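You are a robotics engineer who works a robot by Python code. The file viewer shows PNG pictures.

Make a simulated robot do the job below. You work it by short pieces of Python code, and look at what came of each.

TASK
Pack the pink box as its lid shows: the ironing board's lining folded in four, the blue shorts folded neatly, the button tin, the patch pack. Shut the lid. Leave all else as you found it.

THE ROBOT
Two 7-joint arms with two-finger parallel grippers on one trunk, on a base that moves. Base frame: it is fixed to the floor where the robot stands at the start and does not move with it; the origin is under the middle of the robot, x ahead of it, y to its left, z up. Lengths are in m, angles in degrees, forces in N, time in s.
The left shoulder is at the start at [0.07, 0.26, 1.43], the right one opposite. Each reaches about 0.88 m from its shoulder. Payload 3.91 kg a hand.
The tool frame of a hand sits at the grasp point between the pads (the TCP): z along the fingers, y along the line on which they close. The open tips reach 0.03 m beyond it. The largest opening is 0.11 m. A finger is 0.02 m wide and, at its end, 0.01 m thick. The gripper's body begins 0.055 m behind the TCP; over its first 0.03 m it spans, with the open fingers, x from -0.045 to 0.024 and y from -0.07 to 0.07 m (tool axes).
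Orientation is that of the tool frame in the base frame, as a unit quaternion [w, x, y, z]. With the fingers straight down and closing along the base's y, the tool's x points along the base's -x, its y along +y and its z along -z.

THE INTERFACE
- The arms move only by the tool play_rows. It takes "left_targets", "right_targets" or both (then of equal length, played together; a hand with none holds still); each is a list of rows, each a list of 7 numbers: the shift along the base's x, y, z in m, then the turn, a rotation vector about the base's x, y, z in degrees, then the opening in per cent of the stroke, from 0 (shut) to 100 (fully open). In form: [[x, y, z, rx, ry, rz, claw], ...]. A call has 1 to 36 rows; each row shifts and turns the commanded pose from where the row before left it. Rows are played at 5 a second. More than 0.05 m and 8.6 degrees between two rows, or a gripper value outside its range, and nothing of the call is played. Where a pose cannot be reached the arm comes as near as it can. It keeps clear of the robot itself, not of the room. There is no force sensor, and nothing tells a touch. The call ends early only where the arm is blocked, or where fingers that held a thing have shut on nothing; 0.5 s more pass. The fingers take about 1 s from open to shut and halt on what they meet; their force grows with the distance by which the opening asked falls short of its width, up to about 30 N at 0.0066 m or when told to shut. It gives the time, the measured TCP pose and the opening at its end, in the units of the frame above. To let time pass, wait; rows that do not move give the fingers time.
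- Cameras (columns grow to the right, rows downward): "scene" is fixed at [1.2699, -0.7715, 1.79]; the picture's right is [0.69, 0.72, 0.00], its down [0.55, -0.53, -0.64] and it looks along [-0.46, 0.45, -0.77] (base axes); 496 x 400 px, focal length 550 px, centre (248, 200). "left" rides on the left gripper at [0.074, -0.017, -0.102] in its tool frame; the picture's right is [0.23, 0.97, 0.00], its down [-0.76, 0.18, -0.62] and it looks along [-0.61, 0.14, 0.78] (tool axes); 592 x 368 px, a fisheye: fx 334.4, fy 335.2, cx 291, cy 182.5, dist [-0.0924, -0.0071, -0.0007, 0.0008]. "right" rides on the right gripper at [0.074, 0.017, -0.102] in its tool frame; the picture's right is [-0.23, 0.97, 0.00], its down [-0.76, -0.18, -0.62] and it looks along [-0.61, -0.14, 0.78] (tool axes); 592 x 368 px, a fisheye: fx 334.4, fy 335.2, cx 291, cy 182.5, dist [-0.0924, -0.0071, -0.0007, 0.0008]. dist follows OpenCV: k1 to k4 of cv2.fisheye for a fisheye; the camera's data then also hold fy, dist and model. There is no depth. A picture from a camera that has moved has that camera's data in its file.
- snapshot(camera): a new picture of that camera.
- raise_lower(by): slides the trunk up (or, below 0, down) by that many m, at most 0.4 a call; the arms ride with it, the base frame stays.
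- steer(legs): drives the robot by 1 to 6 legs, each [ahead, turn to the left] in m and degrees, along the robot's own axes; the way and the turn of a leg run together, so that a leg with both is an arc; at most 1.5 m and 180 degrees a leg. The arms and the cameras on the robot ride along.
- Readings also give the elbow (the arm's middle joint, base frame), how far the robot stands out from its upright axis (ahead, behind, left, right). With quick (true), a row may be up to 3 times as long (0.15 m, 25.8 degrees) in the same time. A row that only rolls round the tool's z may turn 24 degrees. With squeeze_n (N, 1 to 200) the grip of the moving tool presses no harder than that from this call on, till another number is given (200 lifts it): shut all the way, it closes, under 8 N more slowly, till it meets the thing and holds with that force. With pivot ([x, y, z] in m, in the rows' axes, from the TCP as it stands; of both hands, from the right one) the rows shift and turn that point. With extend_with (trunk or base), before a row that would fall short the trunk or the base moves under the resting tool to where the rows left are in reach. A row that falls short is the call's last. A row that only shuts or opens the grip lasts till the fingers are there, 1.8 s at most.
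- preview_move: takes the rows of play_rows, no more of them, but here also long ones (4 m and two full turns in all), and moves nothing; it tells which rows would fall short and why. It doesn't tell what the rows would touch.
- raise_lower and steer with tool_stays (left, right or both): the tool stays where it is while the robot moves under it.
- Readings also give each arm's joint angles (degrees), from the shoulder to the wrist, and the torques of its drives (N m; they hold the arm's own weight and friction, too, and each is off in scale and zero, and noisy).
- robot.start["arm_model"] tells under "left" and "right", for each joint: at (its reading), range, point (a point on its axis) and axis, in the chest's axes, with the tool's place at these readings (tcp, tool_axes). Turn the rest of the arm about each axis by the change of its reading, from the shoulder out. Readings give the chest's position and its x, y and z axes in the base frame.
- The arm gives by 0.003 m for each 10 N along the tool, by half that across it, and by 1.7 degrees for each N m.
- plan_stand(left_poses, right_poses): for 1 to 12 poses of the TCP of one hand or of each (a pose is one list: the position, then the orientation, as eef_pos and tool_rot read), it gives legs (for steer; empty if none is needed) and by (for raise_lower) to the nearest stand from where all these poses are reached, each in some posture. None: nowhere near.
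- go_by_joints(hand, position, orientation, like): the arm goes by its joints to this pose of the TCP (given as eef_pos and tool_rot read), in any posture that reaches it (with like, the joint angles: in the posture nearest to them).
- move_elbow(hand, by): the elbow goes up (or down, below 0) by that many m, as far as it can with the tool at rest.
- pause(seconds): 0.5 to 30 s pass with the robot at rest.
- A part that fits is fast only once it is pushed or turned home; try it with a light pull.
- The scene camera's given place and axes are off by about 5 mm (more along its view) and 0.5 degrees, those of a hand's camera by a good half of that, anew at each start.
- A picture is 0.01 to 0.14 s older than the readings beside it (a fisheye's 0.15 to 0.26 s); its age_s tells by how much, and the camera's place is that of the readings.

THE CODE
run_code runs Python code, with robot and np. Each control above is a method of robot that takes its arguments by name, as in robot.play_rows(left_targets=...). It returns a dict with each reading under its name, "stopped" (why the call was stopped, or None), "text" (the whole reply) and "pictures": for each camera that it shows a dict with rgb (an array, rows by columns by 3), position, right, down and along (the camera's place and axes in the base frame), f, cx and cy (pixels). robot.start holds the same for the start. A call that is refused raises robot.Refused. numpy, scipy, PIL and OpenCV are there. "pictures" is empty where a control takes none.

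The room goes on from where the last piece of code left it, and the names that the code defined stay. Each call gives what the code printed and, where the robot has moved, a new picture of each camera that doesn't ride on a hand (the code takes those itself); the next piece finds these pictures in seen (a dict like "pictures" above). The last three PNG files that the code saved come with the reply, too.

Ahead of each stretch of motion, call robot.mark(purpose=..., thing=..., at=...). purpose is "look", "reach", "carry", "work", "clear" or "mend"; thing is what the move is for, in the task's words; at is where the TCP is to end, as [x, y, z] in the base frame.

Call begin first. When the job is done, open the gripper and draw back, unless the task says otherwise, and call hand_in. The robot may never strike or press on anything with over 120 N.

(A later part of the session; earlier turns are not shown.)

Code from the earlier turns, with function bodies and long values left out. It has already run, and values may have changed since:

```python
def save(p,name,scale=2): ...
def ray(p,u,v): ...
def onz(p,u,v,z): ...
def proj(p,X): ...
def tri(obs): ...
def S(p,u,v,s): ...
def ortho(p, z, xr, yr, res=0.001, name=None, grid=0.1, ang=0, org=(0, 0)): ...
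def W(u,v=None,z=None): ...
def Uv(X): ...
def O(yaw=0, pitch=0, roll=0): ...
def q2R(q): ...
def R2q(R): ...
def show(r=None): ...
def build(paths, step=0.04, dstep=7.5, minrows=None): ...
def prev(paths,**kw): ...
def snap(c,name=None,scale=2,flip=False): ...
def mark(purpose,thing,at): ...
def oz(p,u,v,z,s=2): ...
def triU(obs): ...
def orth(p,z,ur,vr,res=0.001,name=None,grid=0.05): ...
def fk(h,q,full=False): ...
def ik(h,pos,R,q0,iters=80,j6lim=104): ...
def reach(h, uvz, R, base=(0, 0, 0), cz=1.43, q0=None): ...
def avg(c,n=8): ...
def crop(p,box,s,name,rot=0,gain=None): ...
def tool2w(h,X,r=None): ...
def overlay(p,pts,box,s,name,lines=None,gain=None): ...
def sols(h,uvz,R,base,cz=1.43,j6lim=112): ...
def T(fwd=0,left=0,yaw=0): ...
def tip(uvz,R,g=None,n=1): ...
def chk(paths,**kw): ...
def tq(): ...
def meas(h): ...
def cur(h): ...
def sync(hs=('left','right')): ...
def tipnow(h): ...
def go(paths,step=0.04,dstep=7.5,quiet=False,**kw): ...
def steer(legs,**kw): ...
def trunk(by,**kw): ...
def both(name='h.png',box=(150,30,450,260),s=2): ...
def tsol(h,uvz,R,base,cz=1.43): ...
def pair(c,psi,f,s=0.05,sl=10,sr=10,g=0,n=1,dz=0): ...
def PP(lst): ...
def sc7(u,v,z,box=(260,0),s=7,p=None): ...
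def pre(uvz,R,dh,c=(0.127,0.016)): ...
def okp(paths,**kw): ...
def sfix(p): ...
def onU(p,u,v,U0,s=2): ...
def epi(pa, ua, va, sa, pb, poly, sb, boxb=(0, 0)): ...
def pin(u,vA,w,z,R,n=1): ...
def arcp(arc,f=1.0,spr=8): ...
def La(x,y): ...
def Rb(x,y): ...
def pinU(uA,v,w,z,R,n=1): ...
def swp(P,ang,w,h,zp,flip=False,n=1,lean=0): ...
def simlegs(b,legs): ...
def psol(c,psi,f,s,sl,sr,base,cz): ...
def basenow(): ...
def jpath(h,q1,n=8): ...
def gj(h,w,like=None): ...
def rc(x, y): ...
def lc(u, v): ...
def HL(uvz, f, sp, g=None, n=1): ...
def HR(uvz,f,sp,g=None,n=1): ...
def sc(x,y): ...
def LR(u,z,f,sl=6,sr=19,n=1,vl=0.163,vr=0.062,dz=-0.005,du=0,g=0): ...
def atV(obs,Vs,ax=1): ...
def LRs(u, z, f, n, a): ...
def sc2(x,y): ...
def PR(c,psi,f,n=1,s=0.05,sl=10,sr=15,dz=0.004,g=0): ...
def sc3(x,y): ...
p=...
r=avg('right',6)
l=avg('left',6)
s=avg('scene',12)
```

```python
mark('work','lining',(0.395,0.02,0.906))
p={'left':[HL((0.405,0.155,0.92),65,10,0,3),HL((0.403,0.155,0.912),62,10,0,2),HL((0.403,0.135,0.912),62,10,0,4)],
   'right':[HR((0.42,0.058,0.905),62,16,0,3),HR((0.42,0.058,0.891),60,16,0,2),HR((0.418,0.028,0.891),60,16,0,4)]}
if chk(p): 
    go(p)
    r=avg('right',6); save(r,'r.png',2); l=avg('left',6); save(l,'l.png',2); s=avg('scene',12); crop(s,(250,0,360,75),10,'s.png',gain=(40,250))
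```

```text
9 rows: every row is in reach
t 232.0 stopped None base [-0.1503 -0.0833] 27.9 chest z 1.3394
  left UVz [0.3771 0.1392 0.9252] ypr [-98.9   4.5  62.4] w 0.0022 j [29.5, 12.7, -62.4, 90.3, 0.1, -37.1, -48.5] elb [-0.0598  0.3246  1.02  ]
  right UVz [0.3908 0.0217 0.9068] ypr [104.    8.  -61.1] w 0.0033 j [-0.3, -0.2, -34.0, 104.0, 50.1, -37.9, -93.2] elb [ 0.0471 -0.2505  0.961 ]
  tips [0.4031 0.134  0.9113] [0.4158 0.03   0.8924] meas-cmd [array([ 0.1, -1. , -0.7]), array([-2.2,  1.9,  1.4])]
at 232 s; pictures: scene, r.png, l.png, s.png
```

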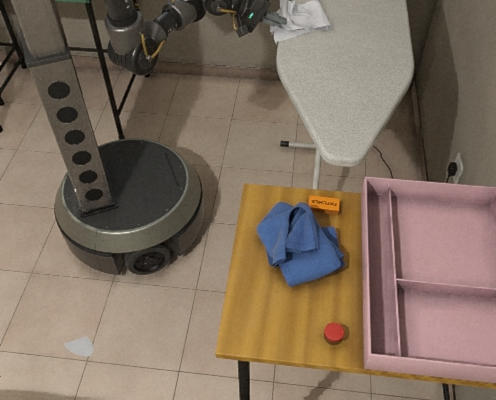

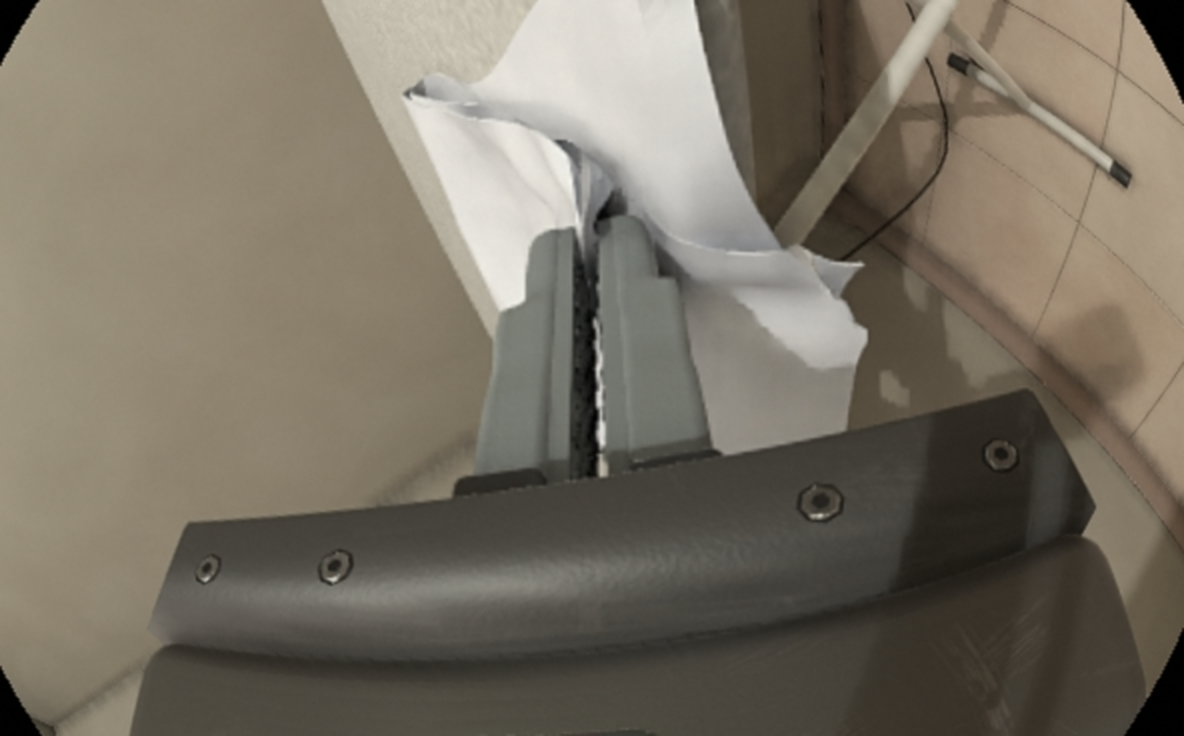

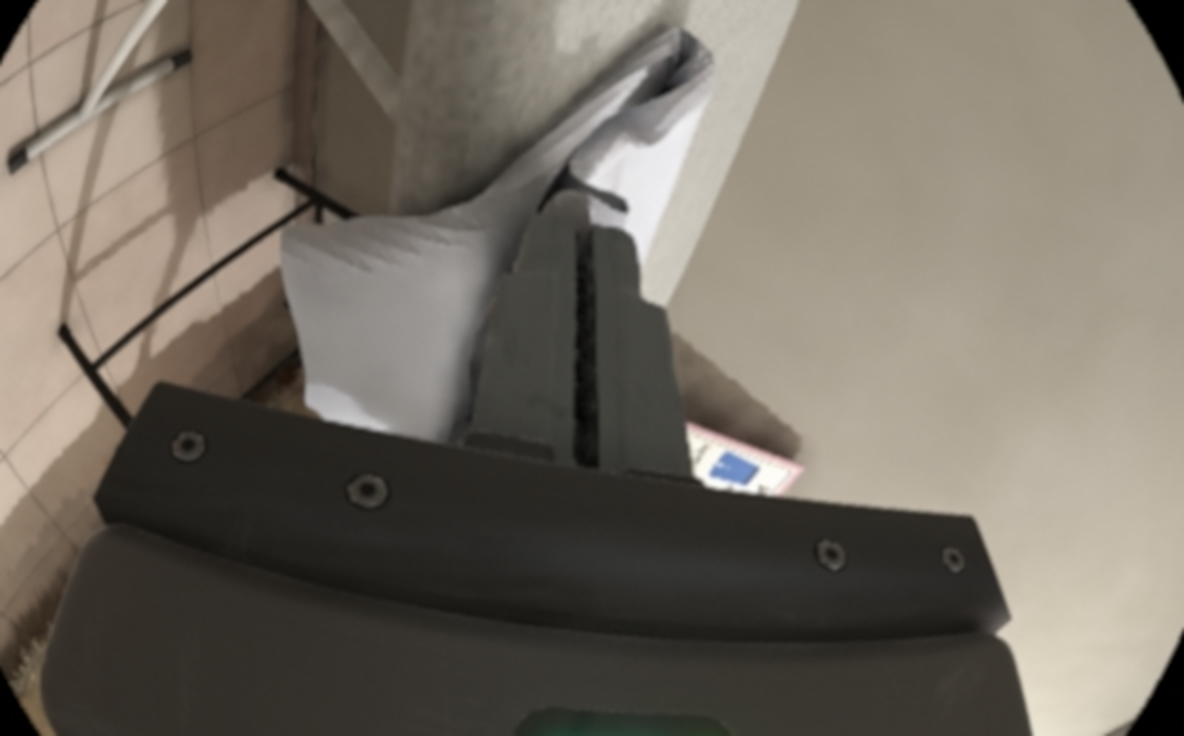

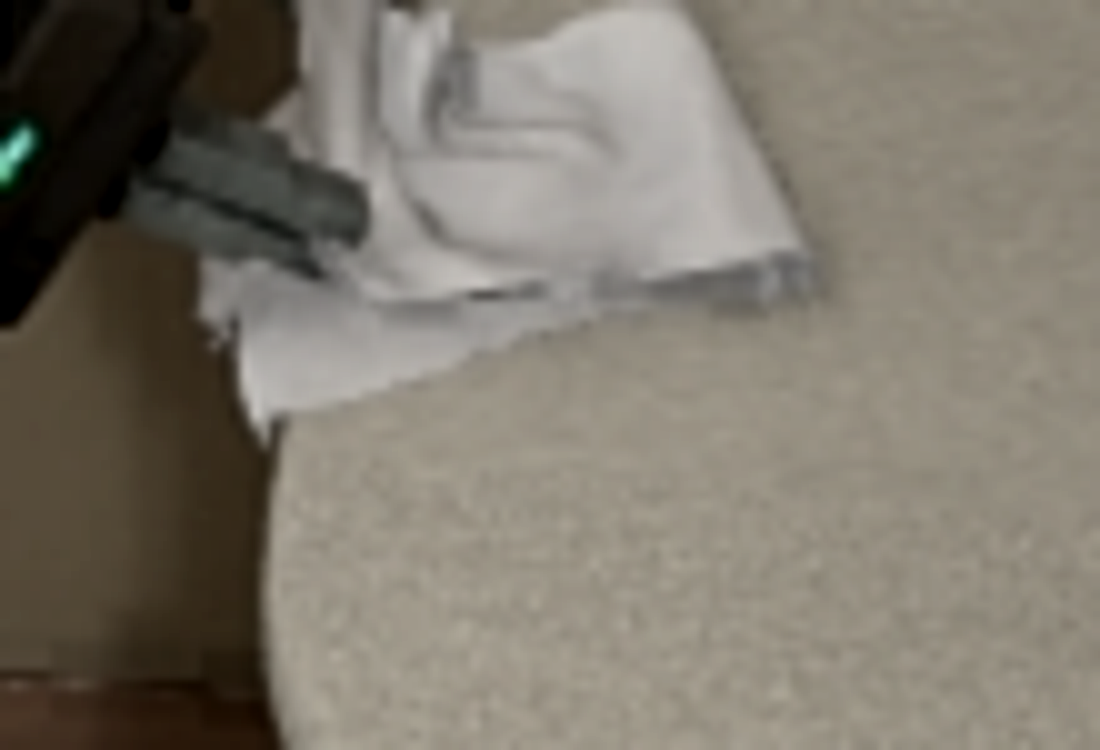

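```python
sf=sfix(s)
print('L2 corner',triU([S(r,863,265,2),sc2(215,347)]))
print('L2 bump',triU([S(r,866,330,2),sc2(203,315)]))
print('L1 end at L2 edge',triU([S(r,780,245,2),sc2(243,335)]))
print('L1 corner',atV(sc2(263,450),(0.865,0.875),2))
print('fold corner',atV(S(l,283,228,2),(0.855,0.865,0.875),2))
print('fold edge',[np.round(oz(l,u,v,0.885),3) for u,v in [(480,195),(560,120),(670,28)]])
print('spine',atV(sc2(815,275),(0.885,),2),atV(sc2(670,10),(0.89,),2))
r=avg('right',8); crop(r,(270,0,470,230),5,'r.png',rot=-90,gain=(90,230))
```

```text
L2 corner (array([0.3744, 0.0353, 0.8441]), [0.0014, 0.0014])
L2 bump (array([0.3695, 0.0537, 0.8442]), [0.0002, 0.0002])
L1 end at L2 edge (array([0.3838, 0.0224, 0.8603]), [0.0012, 0.0012])
L1 corner [[0.395, -0.045, 0.865], [0.396, -0.059, 0.875]]
fold corner [[0.363, 0.136, 0.855], [0.356, 0.146, 0.865], [0.348, 0.156, 0.875]]
fold edge [array([0.399, 0.141, 0.885]), array([0.431, 0.15 , 0.885]), array([0.494, 0.166, 0.885])]
spine [[0.55, 0.032, 0.885]] [[0.503, 0.164, 0.89]]
at 232 s; pictures: r.png
```

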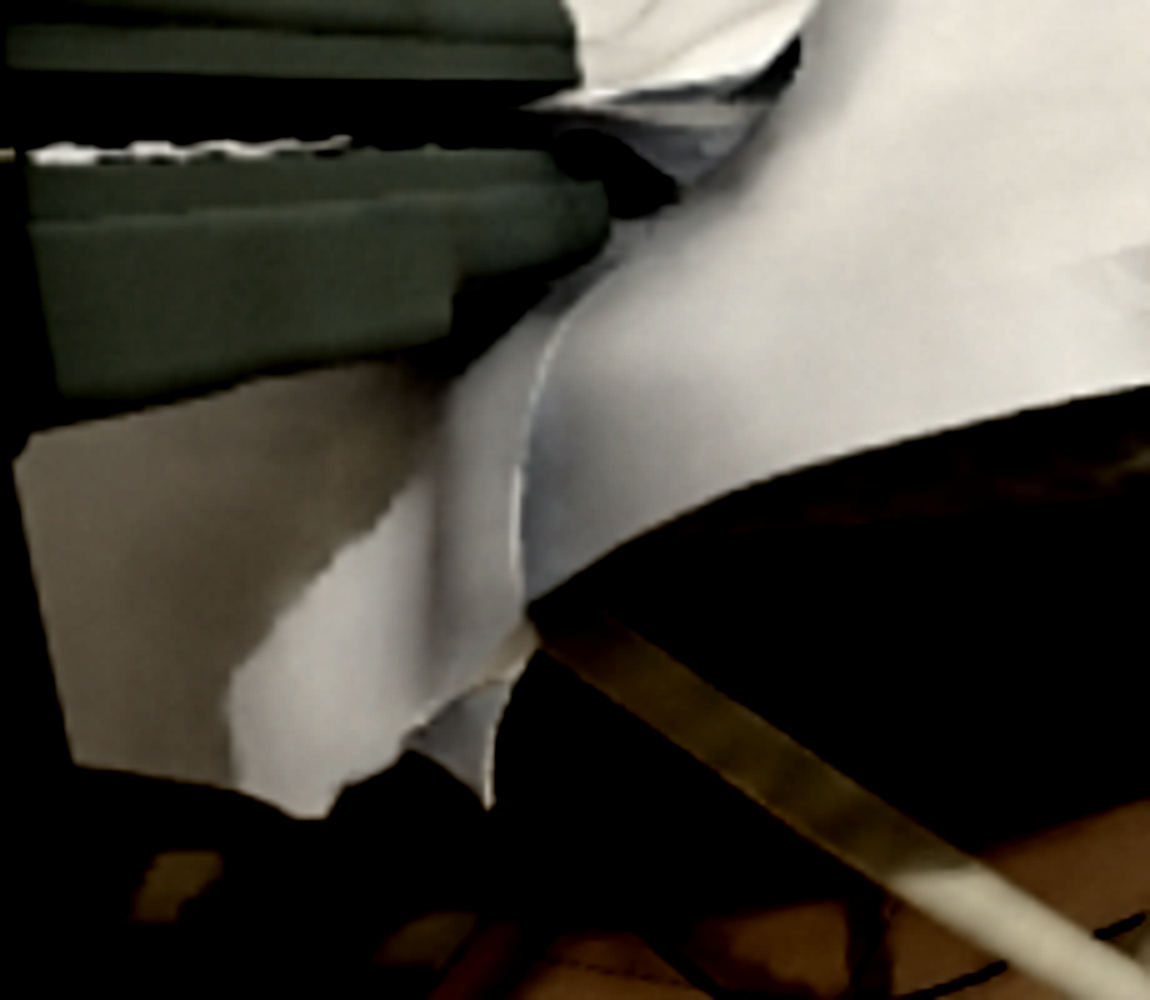

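```python
mark('work','lining',(0.335,0.035,0.878))
p={'left':[HL((0.395,0.138,0.915),68,8,0,2),HL((0.36,0.14,0.885),85,7,0,4)],
   'right':[HR((0.408,0.034,0.903),66,17,0,2),HR((0.364,0.043,0.876),85,19,0,4)]}
if chk(p): go(p,quiet=True)
mark('reach','lining',(0.305,0.025,0.858))
p={'right':[HR((0.362,0.042,0.874),85,19,22,2),HR((0.335,0.033,0.868),87,19,45,2),HR((0.335,0.033,0.858),90,19,62,2)]}
if chk(p): 
    go(p)
    r=avg('right',6); save(r,'r.png',2); l=avg('left',6); save(l,'l.png',2); s=avg('scene',12); crop(s,(250,0,360,75),10,'s.png',gain=(40,250))
```

```text
6 rows: every row is in reach
6 rows: every row is in reach
t 235.6 stopped None base [-0.1503 -0.0833] 27.9 chest z 1.3394
  left UVz [0.3297 0.1441 0.8871] ypr [-96.7   0.6  84.9] w 0.0022 j [18.0, 13.1, -68.6, 81.4, 28.3, -4.1, -63.9] elb [-0.1228  0.2924  0.986 ]
  right UVz [0.3049 0.0236 0.8579] ypr [108.9  -0.3 -89.7] w 0.0681 j [-8.5, -0.8, -44.0, 81.7, 54.1, 13.2, -82.9] elb [-0.0079 -0.2699  0.962 ]
  tips [0.3594 0.1406 0.8844] [0.3333 0.0333 0.8577] meas-cmd [array([-0.6,  0.4, -0.5]), array([-1.7,  0.3, -0.1])]
at 236 s; pictures: scene, r.png, l.png, s.png
```

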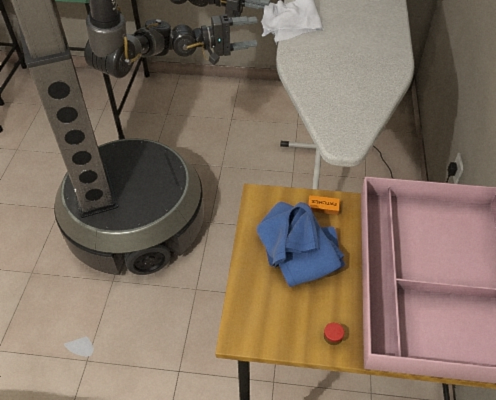

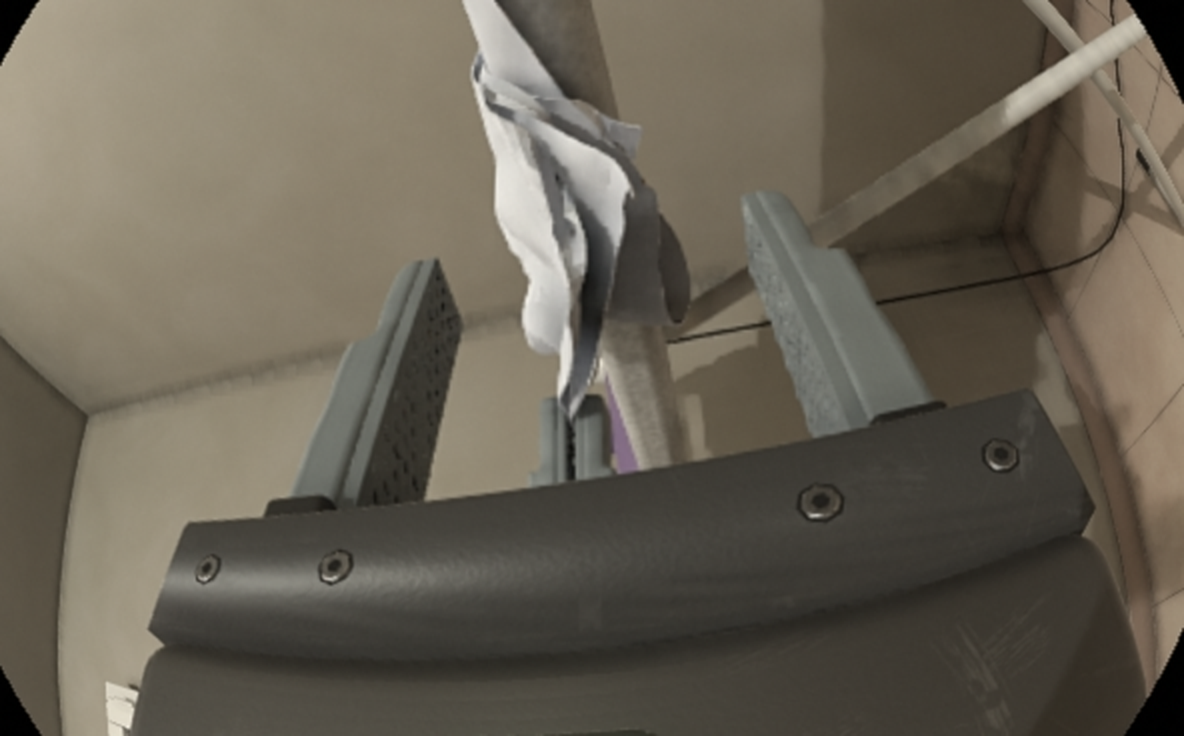

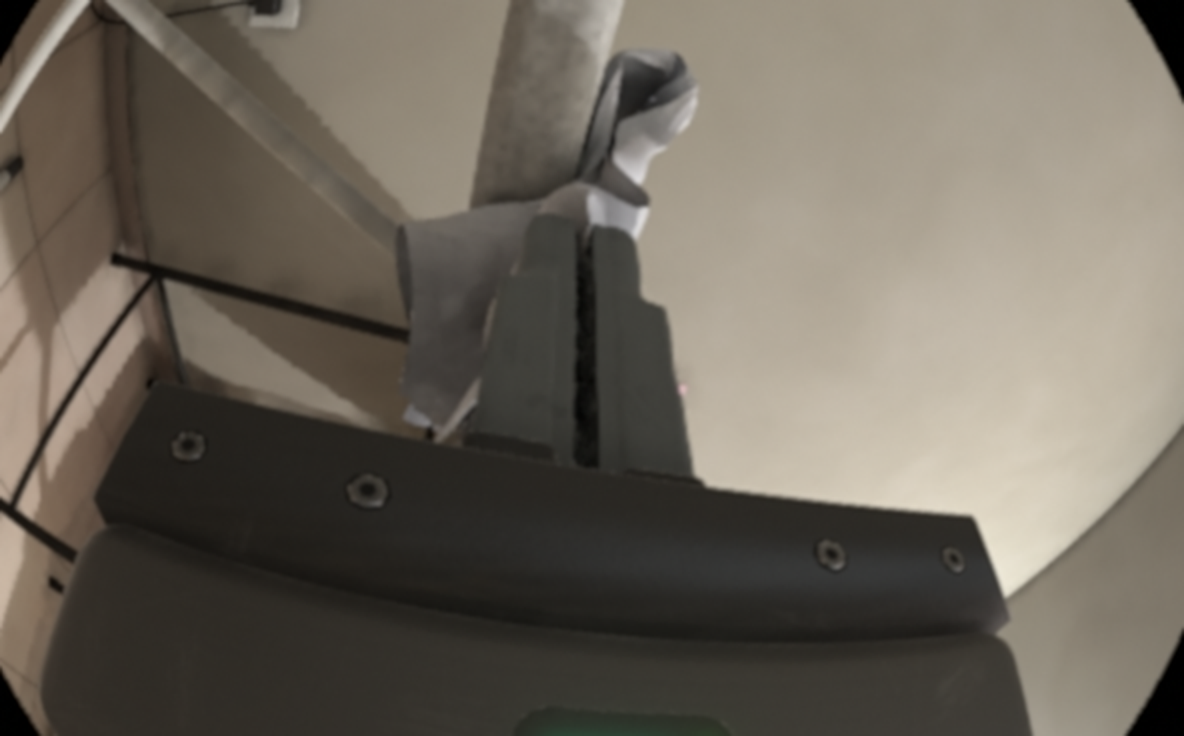

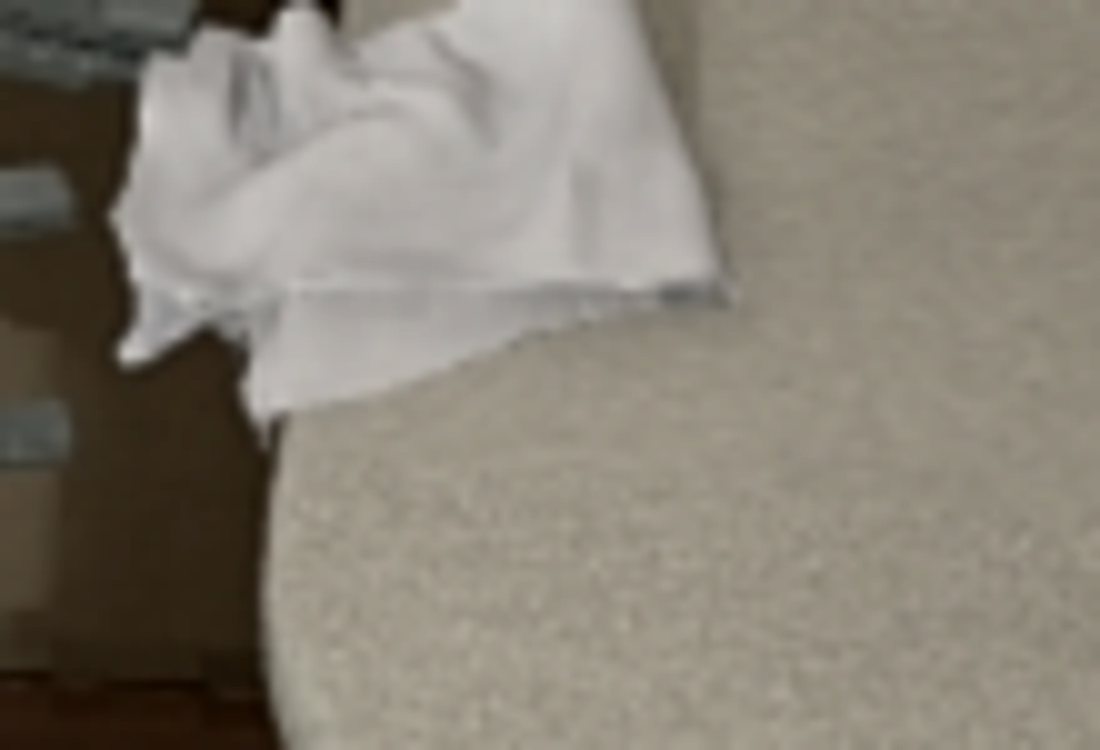

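```python
r=avg('right',10); l=avg('left',12); s=avg('scene',16); sf=sfix(s)
crop(r,(220,0,360,220),6,'r.png',rot=-90,gain=(50,230)); crop(l,(185,10,365,235),5,'l.png',rot=90,gain=(40,200)); crop(s,(255,10,295,50),24,'s.png',gain=(40,220))
print('L2 corner',triU([S(r,640,127,2),sc2(228,342)]),triU([S(r,640,127,2),S(l,408,415,2)]))
print('L3 corner',triU([S(r,632,188,2),sc2(125,362)]))
print('L4 corner',triU([S(r,567,240,2),sc2(135,290)]))
print('lower fold',triU([S(r,680,320,2),S(l,400,228,2)]))
```

```text
L2 corner (array([0.3799, 0.0372, 0.8415]), [0.0045, 0.0045]) (array([0.3856, 0.0378, 0.839 ]), [0.0012, 0.0012])
L3 corner (array([0.3484, 0.0275, 0.8435]), [0.0001, 0.0001])
L4 corner (array([0.3492, 0.0402, 0.8613]), [0.0011, 0.0011])
lower fold (array([0.378 , 0.1247, 0.8363]), [0.0002, 0.0002])
at 236 s; pictures: r.png, l.png, s.png
```

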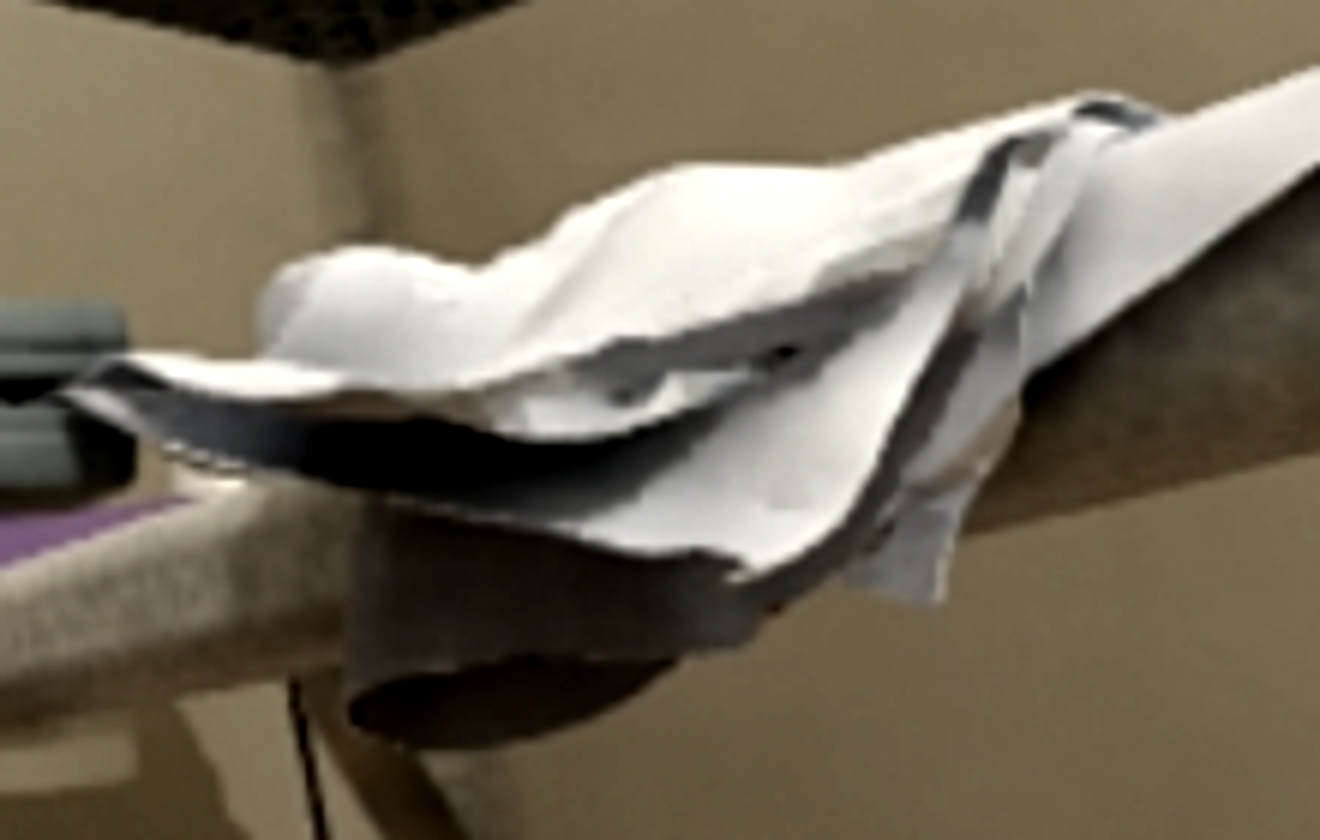

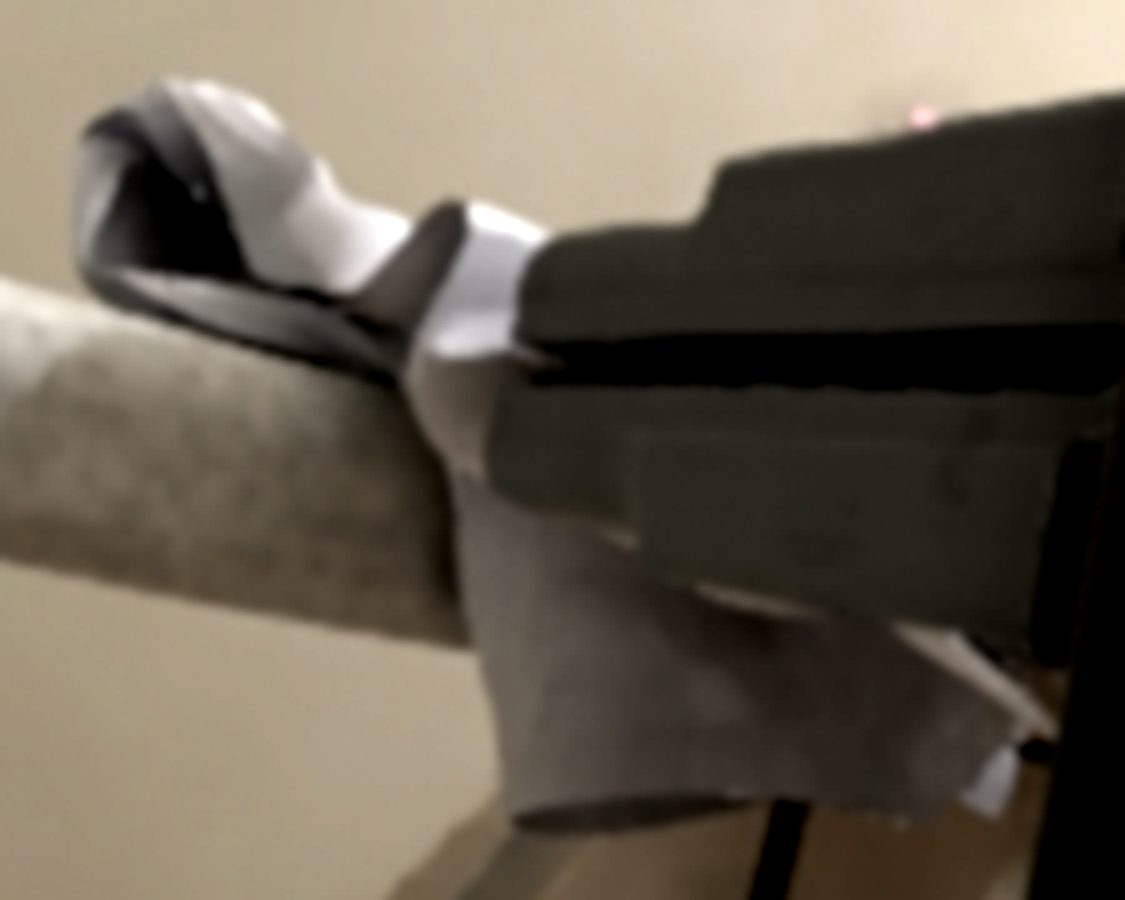

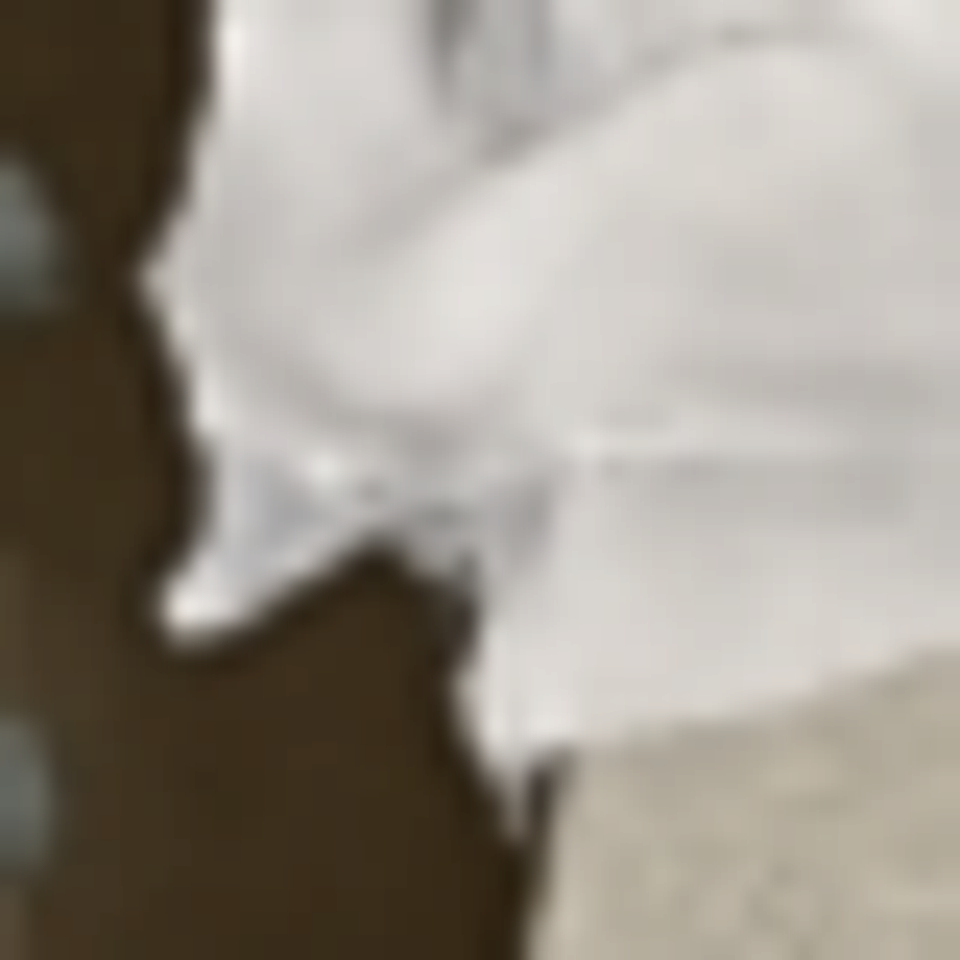

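```python
mark('reach','lining',(0.353,0.043,0.86))
p={'right':[HR((0.3835,0.053,0.860),90,15,62,3),HR((0.3835,0.053,0.860),90,15,35,3),HR((0.381,0.052,0.860),90,15,0,4),(None,None,0,1)]}
if chk(p): 
    go(p)
    r=avg('right',8); crop(r,(220,0,380,240),5,'r.png',rot=-90,gain=(50,230)); l=avg('left',8); crop(l,(185,10,365,235),5,'l.png',rot=90,gain=(40,200)); s=avg('scene',12); crop(s,(250,0,360,75),10,'s.png',gain=(40,250))
```

```text
11 rows: every row is in reach
t 239.2 stopped None base [-0.1504 -0.0833] 27.9 chest z 1.3394
  left UVz [0.3298 0.144  0.8871] ypr [-96.7   0.6  84.9] w 0.0022 j [18.0, 13.1, -68.6, 81.4, 28.3, -4.1, -63.9] elb [-0.1228  0.2924  0.986 ]
  right UVz [0.3509 0.0445 0.8605] ypr [104.7  -0.3 -89.9] w 0.0033 j [-2.2, -5.2, -39.9, 74.3, 54.4, 12.5, -82.2] elb [ 0.0185 -0.2255  0.964 ]
  tips [0.3595 0.1405 0.8844] [0.3799 0.0521 0.8605] meas-cmd [array([-0.5,  0.4, -0.5]), array([-1.2,  0.2,  0.5])]
at 239 s; pictures: scene, r.png, l.png, s.png
```

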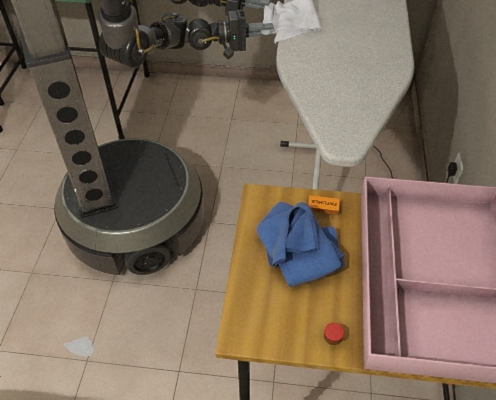

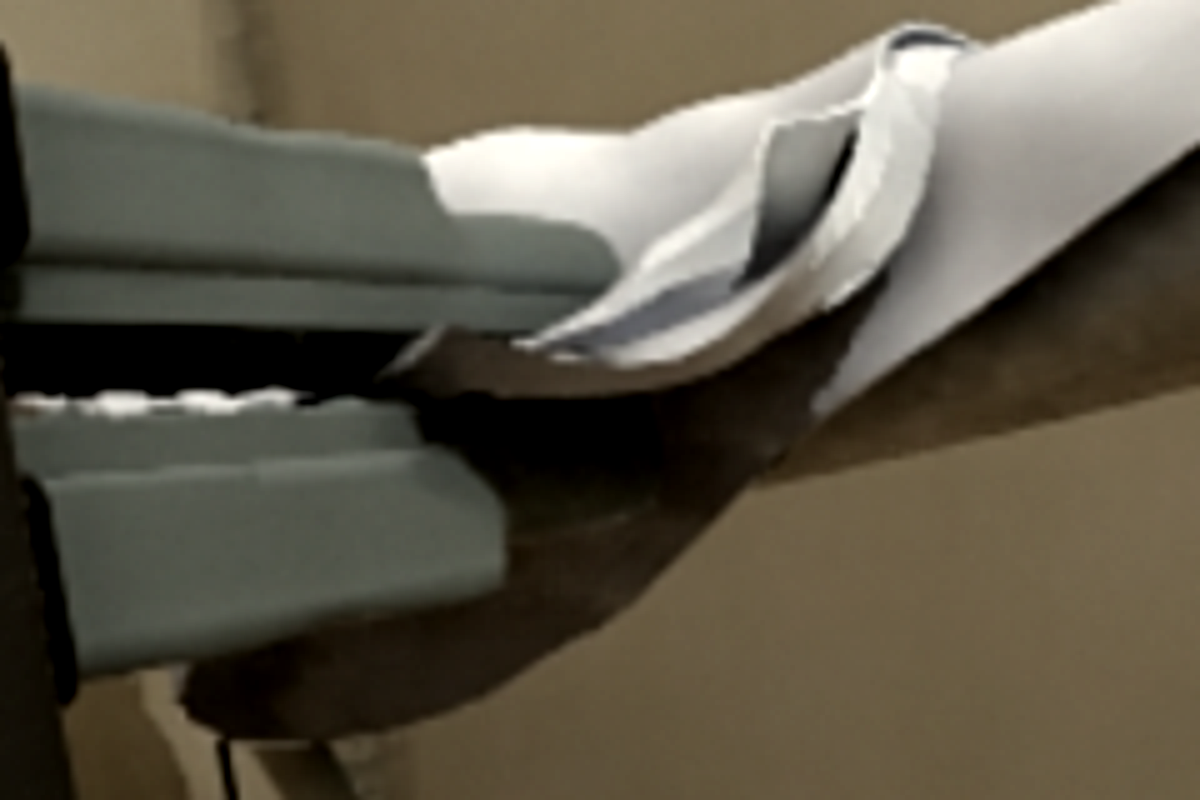

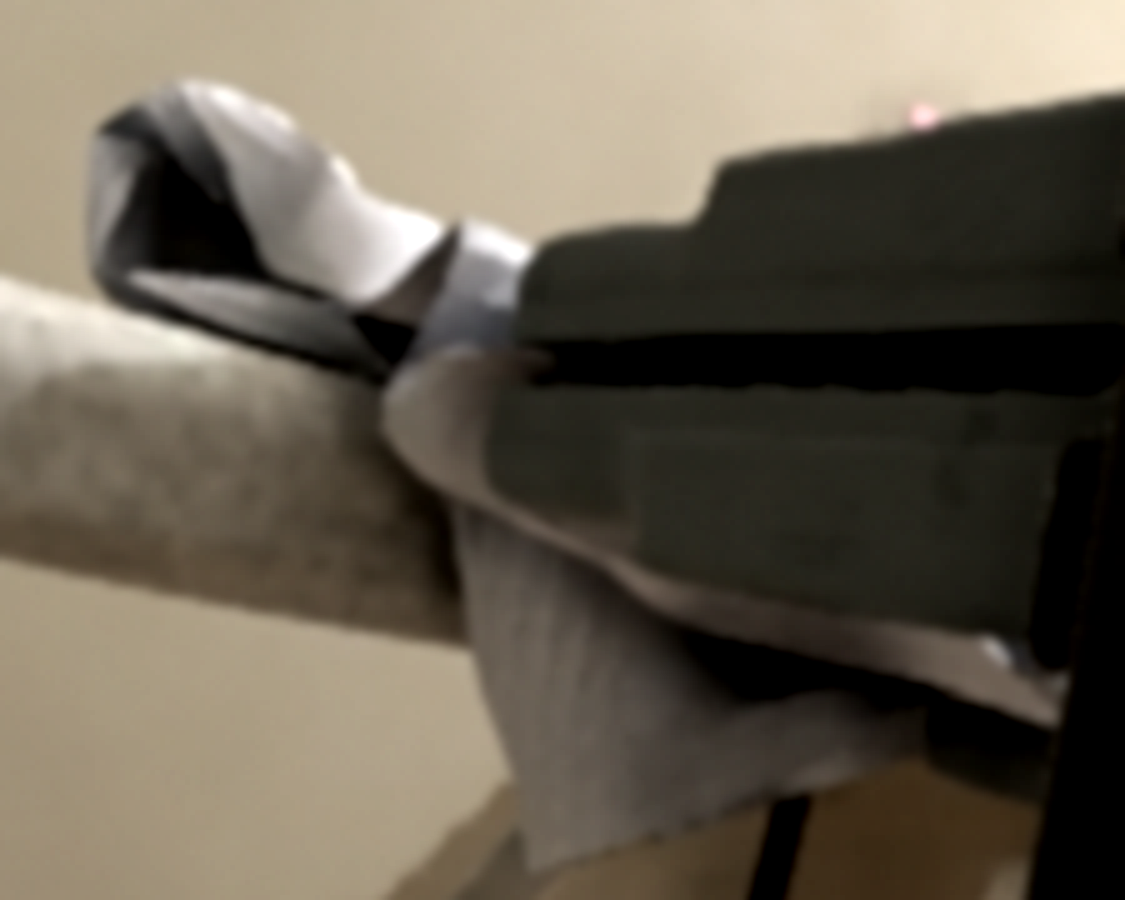

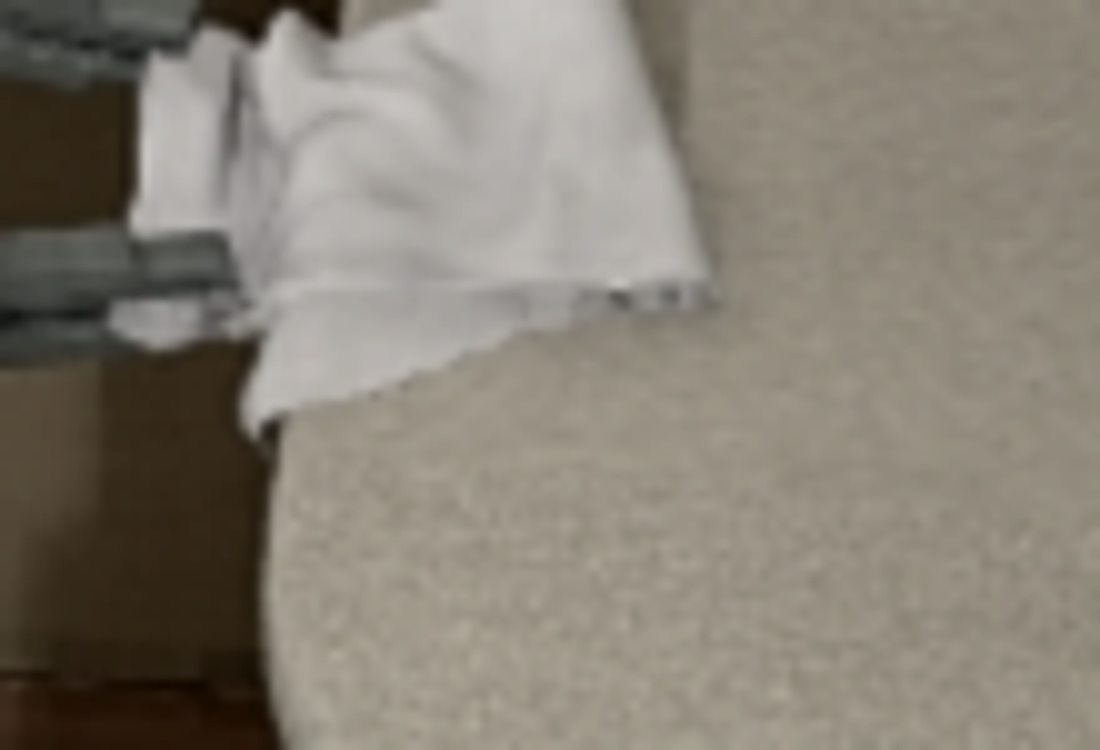

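```python
mark('work','lining',(0.35,0.0,0.885))
p={'left':[HL((0.356,0.135,0.893),85,7,0,2),HL((0.352,0.115,0.895),85,4,0,4)],
   'right':[HR((0.379,0.045,0.882),88,15,0,2),HR((0.378,0.010,0.886),85,18,0,4)]}
if chk(p): 
    go(p)
    r=avg('right',8); save(r,'r.png',2); l=avg('left',8); crop(l,(185,10,365,235),5,'l.png',rot=90,gain=(40,200)); s=avg('scene',12); crop(s,(250,0,360,75),10,'s.png',gain=(40,250))
```

```text
6 rows: every row is in reach
t 240.8 stopped None base [-0.1503 -0.0833] 27.9 chest z 1.3388
  left UVz [0.3215 0.1131 0.8974] ypr [-94.7   0.7  85.1] w 0.0022 j [16.3, 10.5, -71.0, 84.1, 33.6, -7.5, -67.9] elb [-0.1244  0.2716  0.98  ]
  right UVz [0.3471 0.0034 0.8895] ypr [108.    1.5 -85.1] w 0.0033 j [-6.9, 4.4, -42.6, 93.6, 52.3, -1.1, -85.9] elb [ 0.0187 -0.2958  0.96  ]
  tips [0.3513 0.1106 0.8948] [0.3755 0.0127 0.8869] meas-cmd [array([-0.7, -4. , -0.2]), array([-2.4,  2.7,  1. ])]
at 241 s; pictures: scene, r.png, l.png, s.png
```

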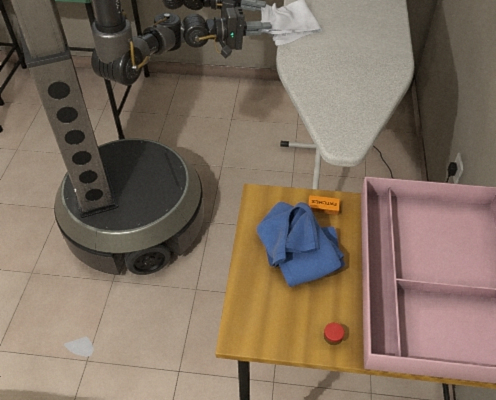

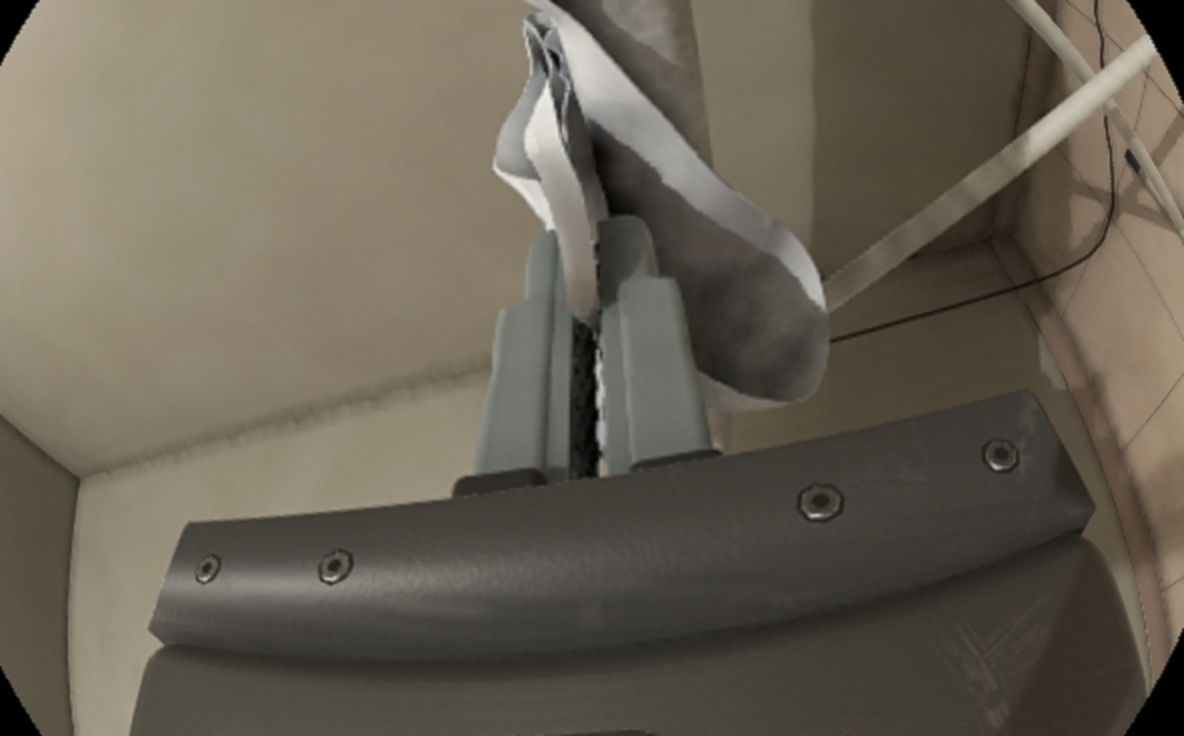

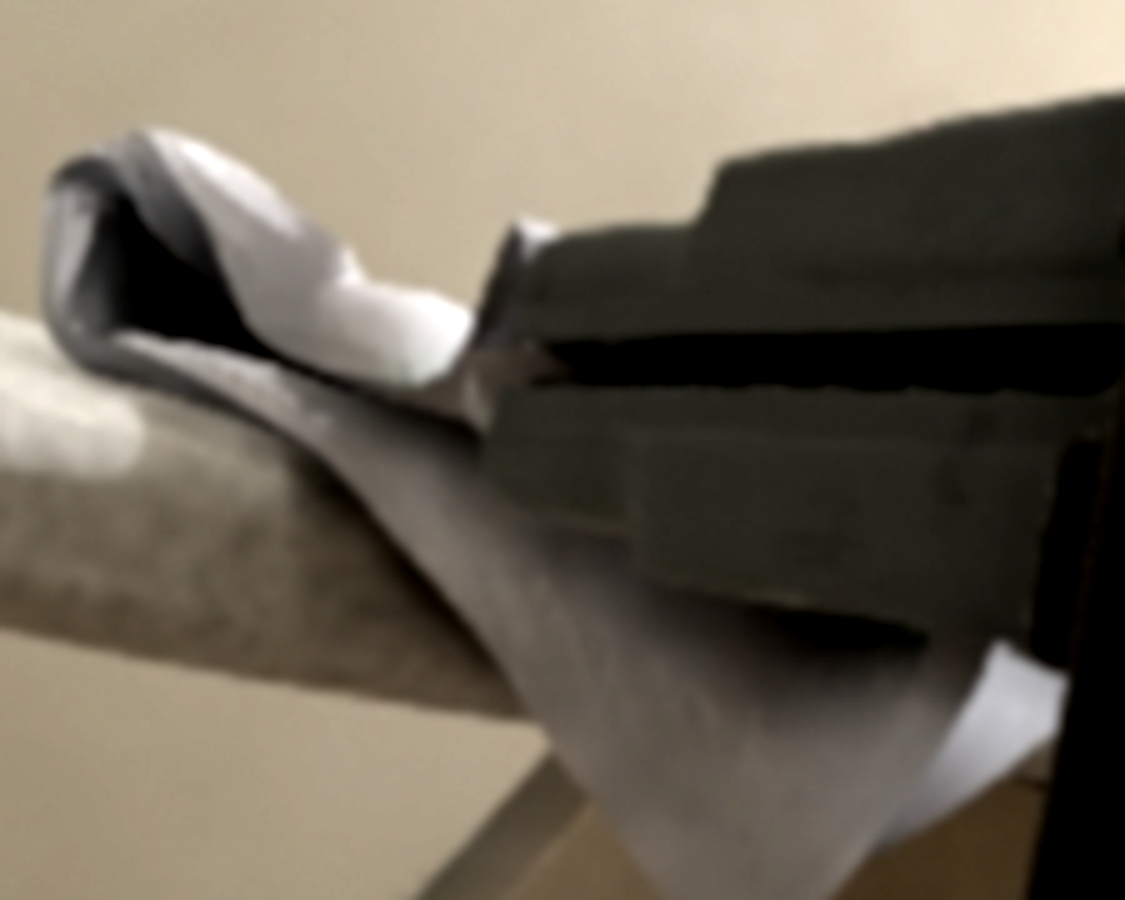

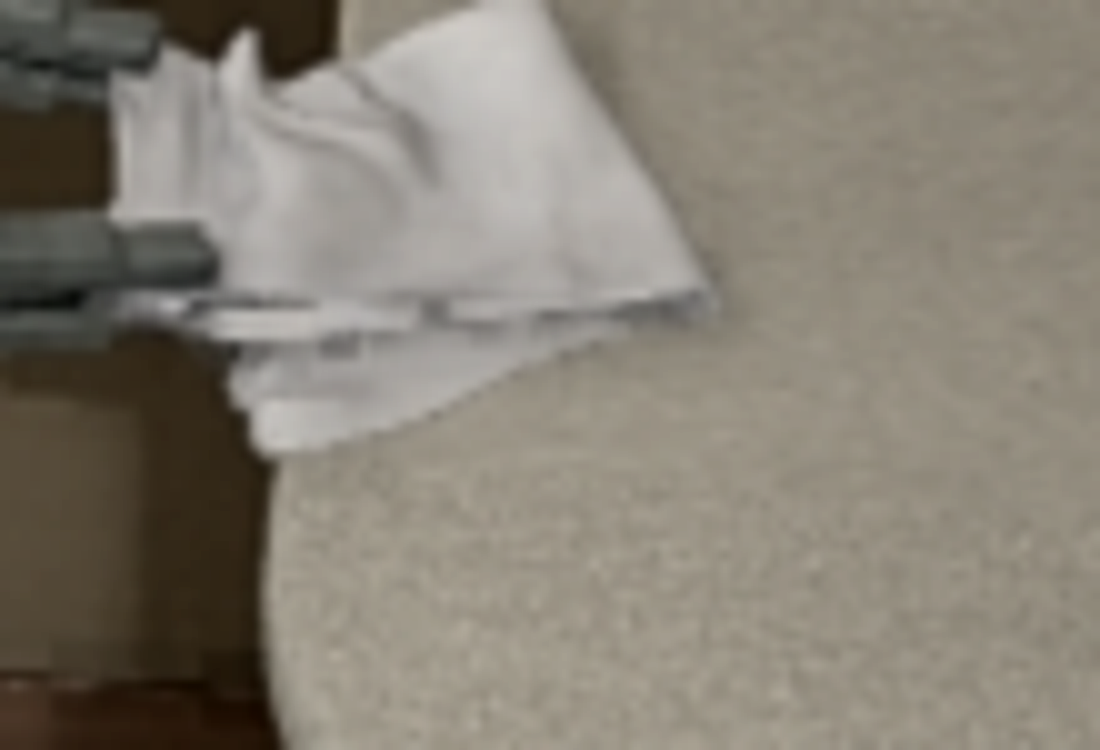

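```python
mark('mend','lining',(0.30,-0.005,0.875))
p={'left':[HL((0.356,0.106,0.895),85,4,0,1),HL((0.37,0.108,0.897),85,4,0,2),HL((0.372,0.108,0.897),85,4,0,2)],
   'right':[HR((0.376,0.013,0.886),85,18,0,1),HR((0.374,0.012,0.884),85,18,25,2),HR((0.328,-0.003,0.875),87,18,45,3)]}
if chk(p): 
    go(p)
    r=avg('right',8); save(r,'r.png',2); l=avg('left',8); save(l,'l.png',2); s=avg('scene',12); crop(s,(250,0,360,75),10,'s.png',gain=(40,250))
```

```text
6 rows: every row is in reach
t 242.6 stopped None base [-0.1503 -0.0833] 27.9 chest z 1.3388
  left UVz [0.3416 0.1108 0.8992] ypr [-94.    0.5  85.1] w 0.0022 j [17.8, 8.0, -70.1, 80.7, 33.0, -7.5, -67.5] elb [-0.1079  0.2618  0.981 ]
  right UVz [ 0.2982 -0.0124  0.8772] ypr [107.8   1.  -86.9] w 0.0492 j [-12.6, 4.0, -44.8, 93.5, 55.1, 6.6, -85.7] elb [-0.0168 -0.3106  0.964 ]
  tips [0.3714 0.1087 0.8966] [ 0.3267 -0.0033  0.8756] meas-cmd [array([-0.6,  0.7, -0.4]), array([-1.3, -0.2,  0.7])]
at 243 s; pictures: scene, r.png, l.png, s.png
```

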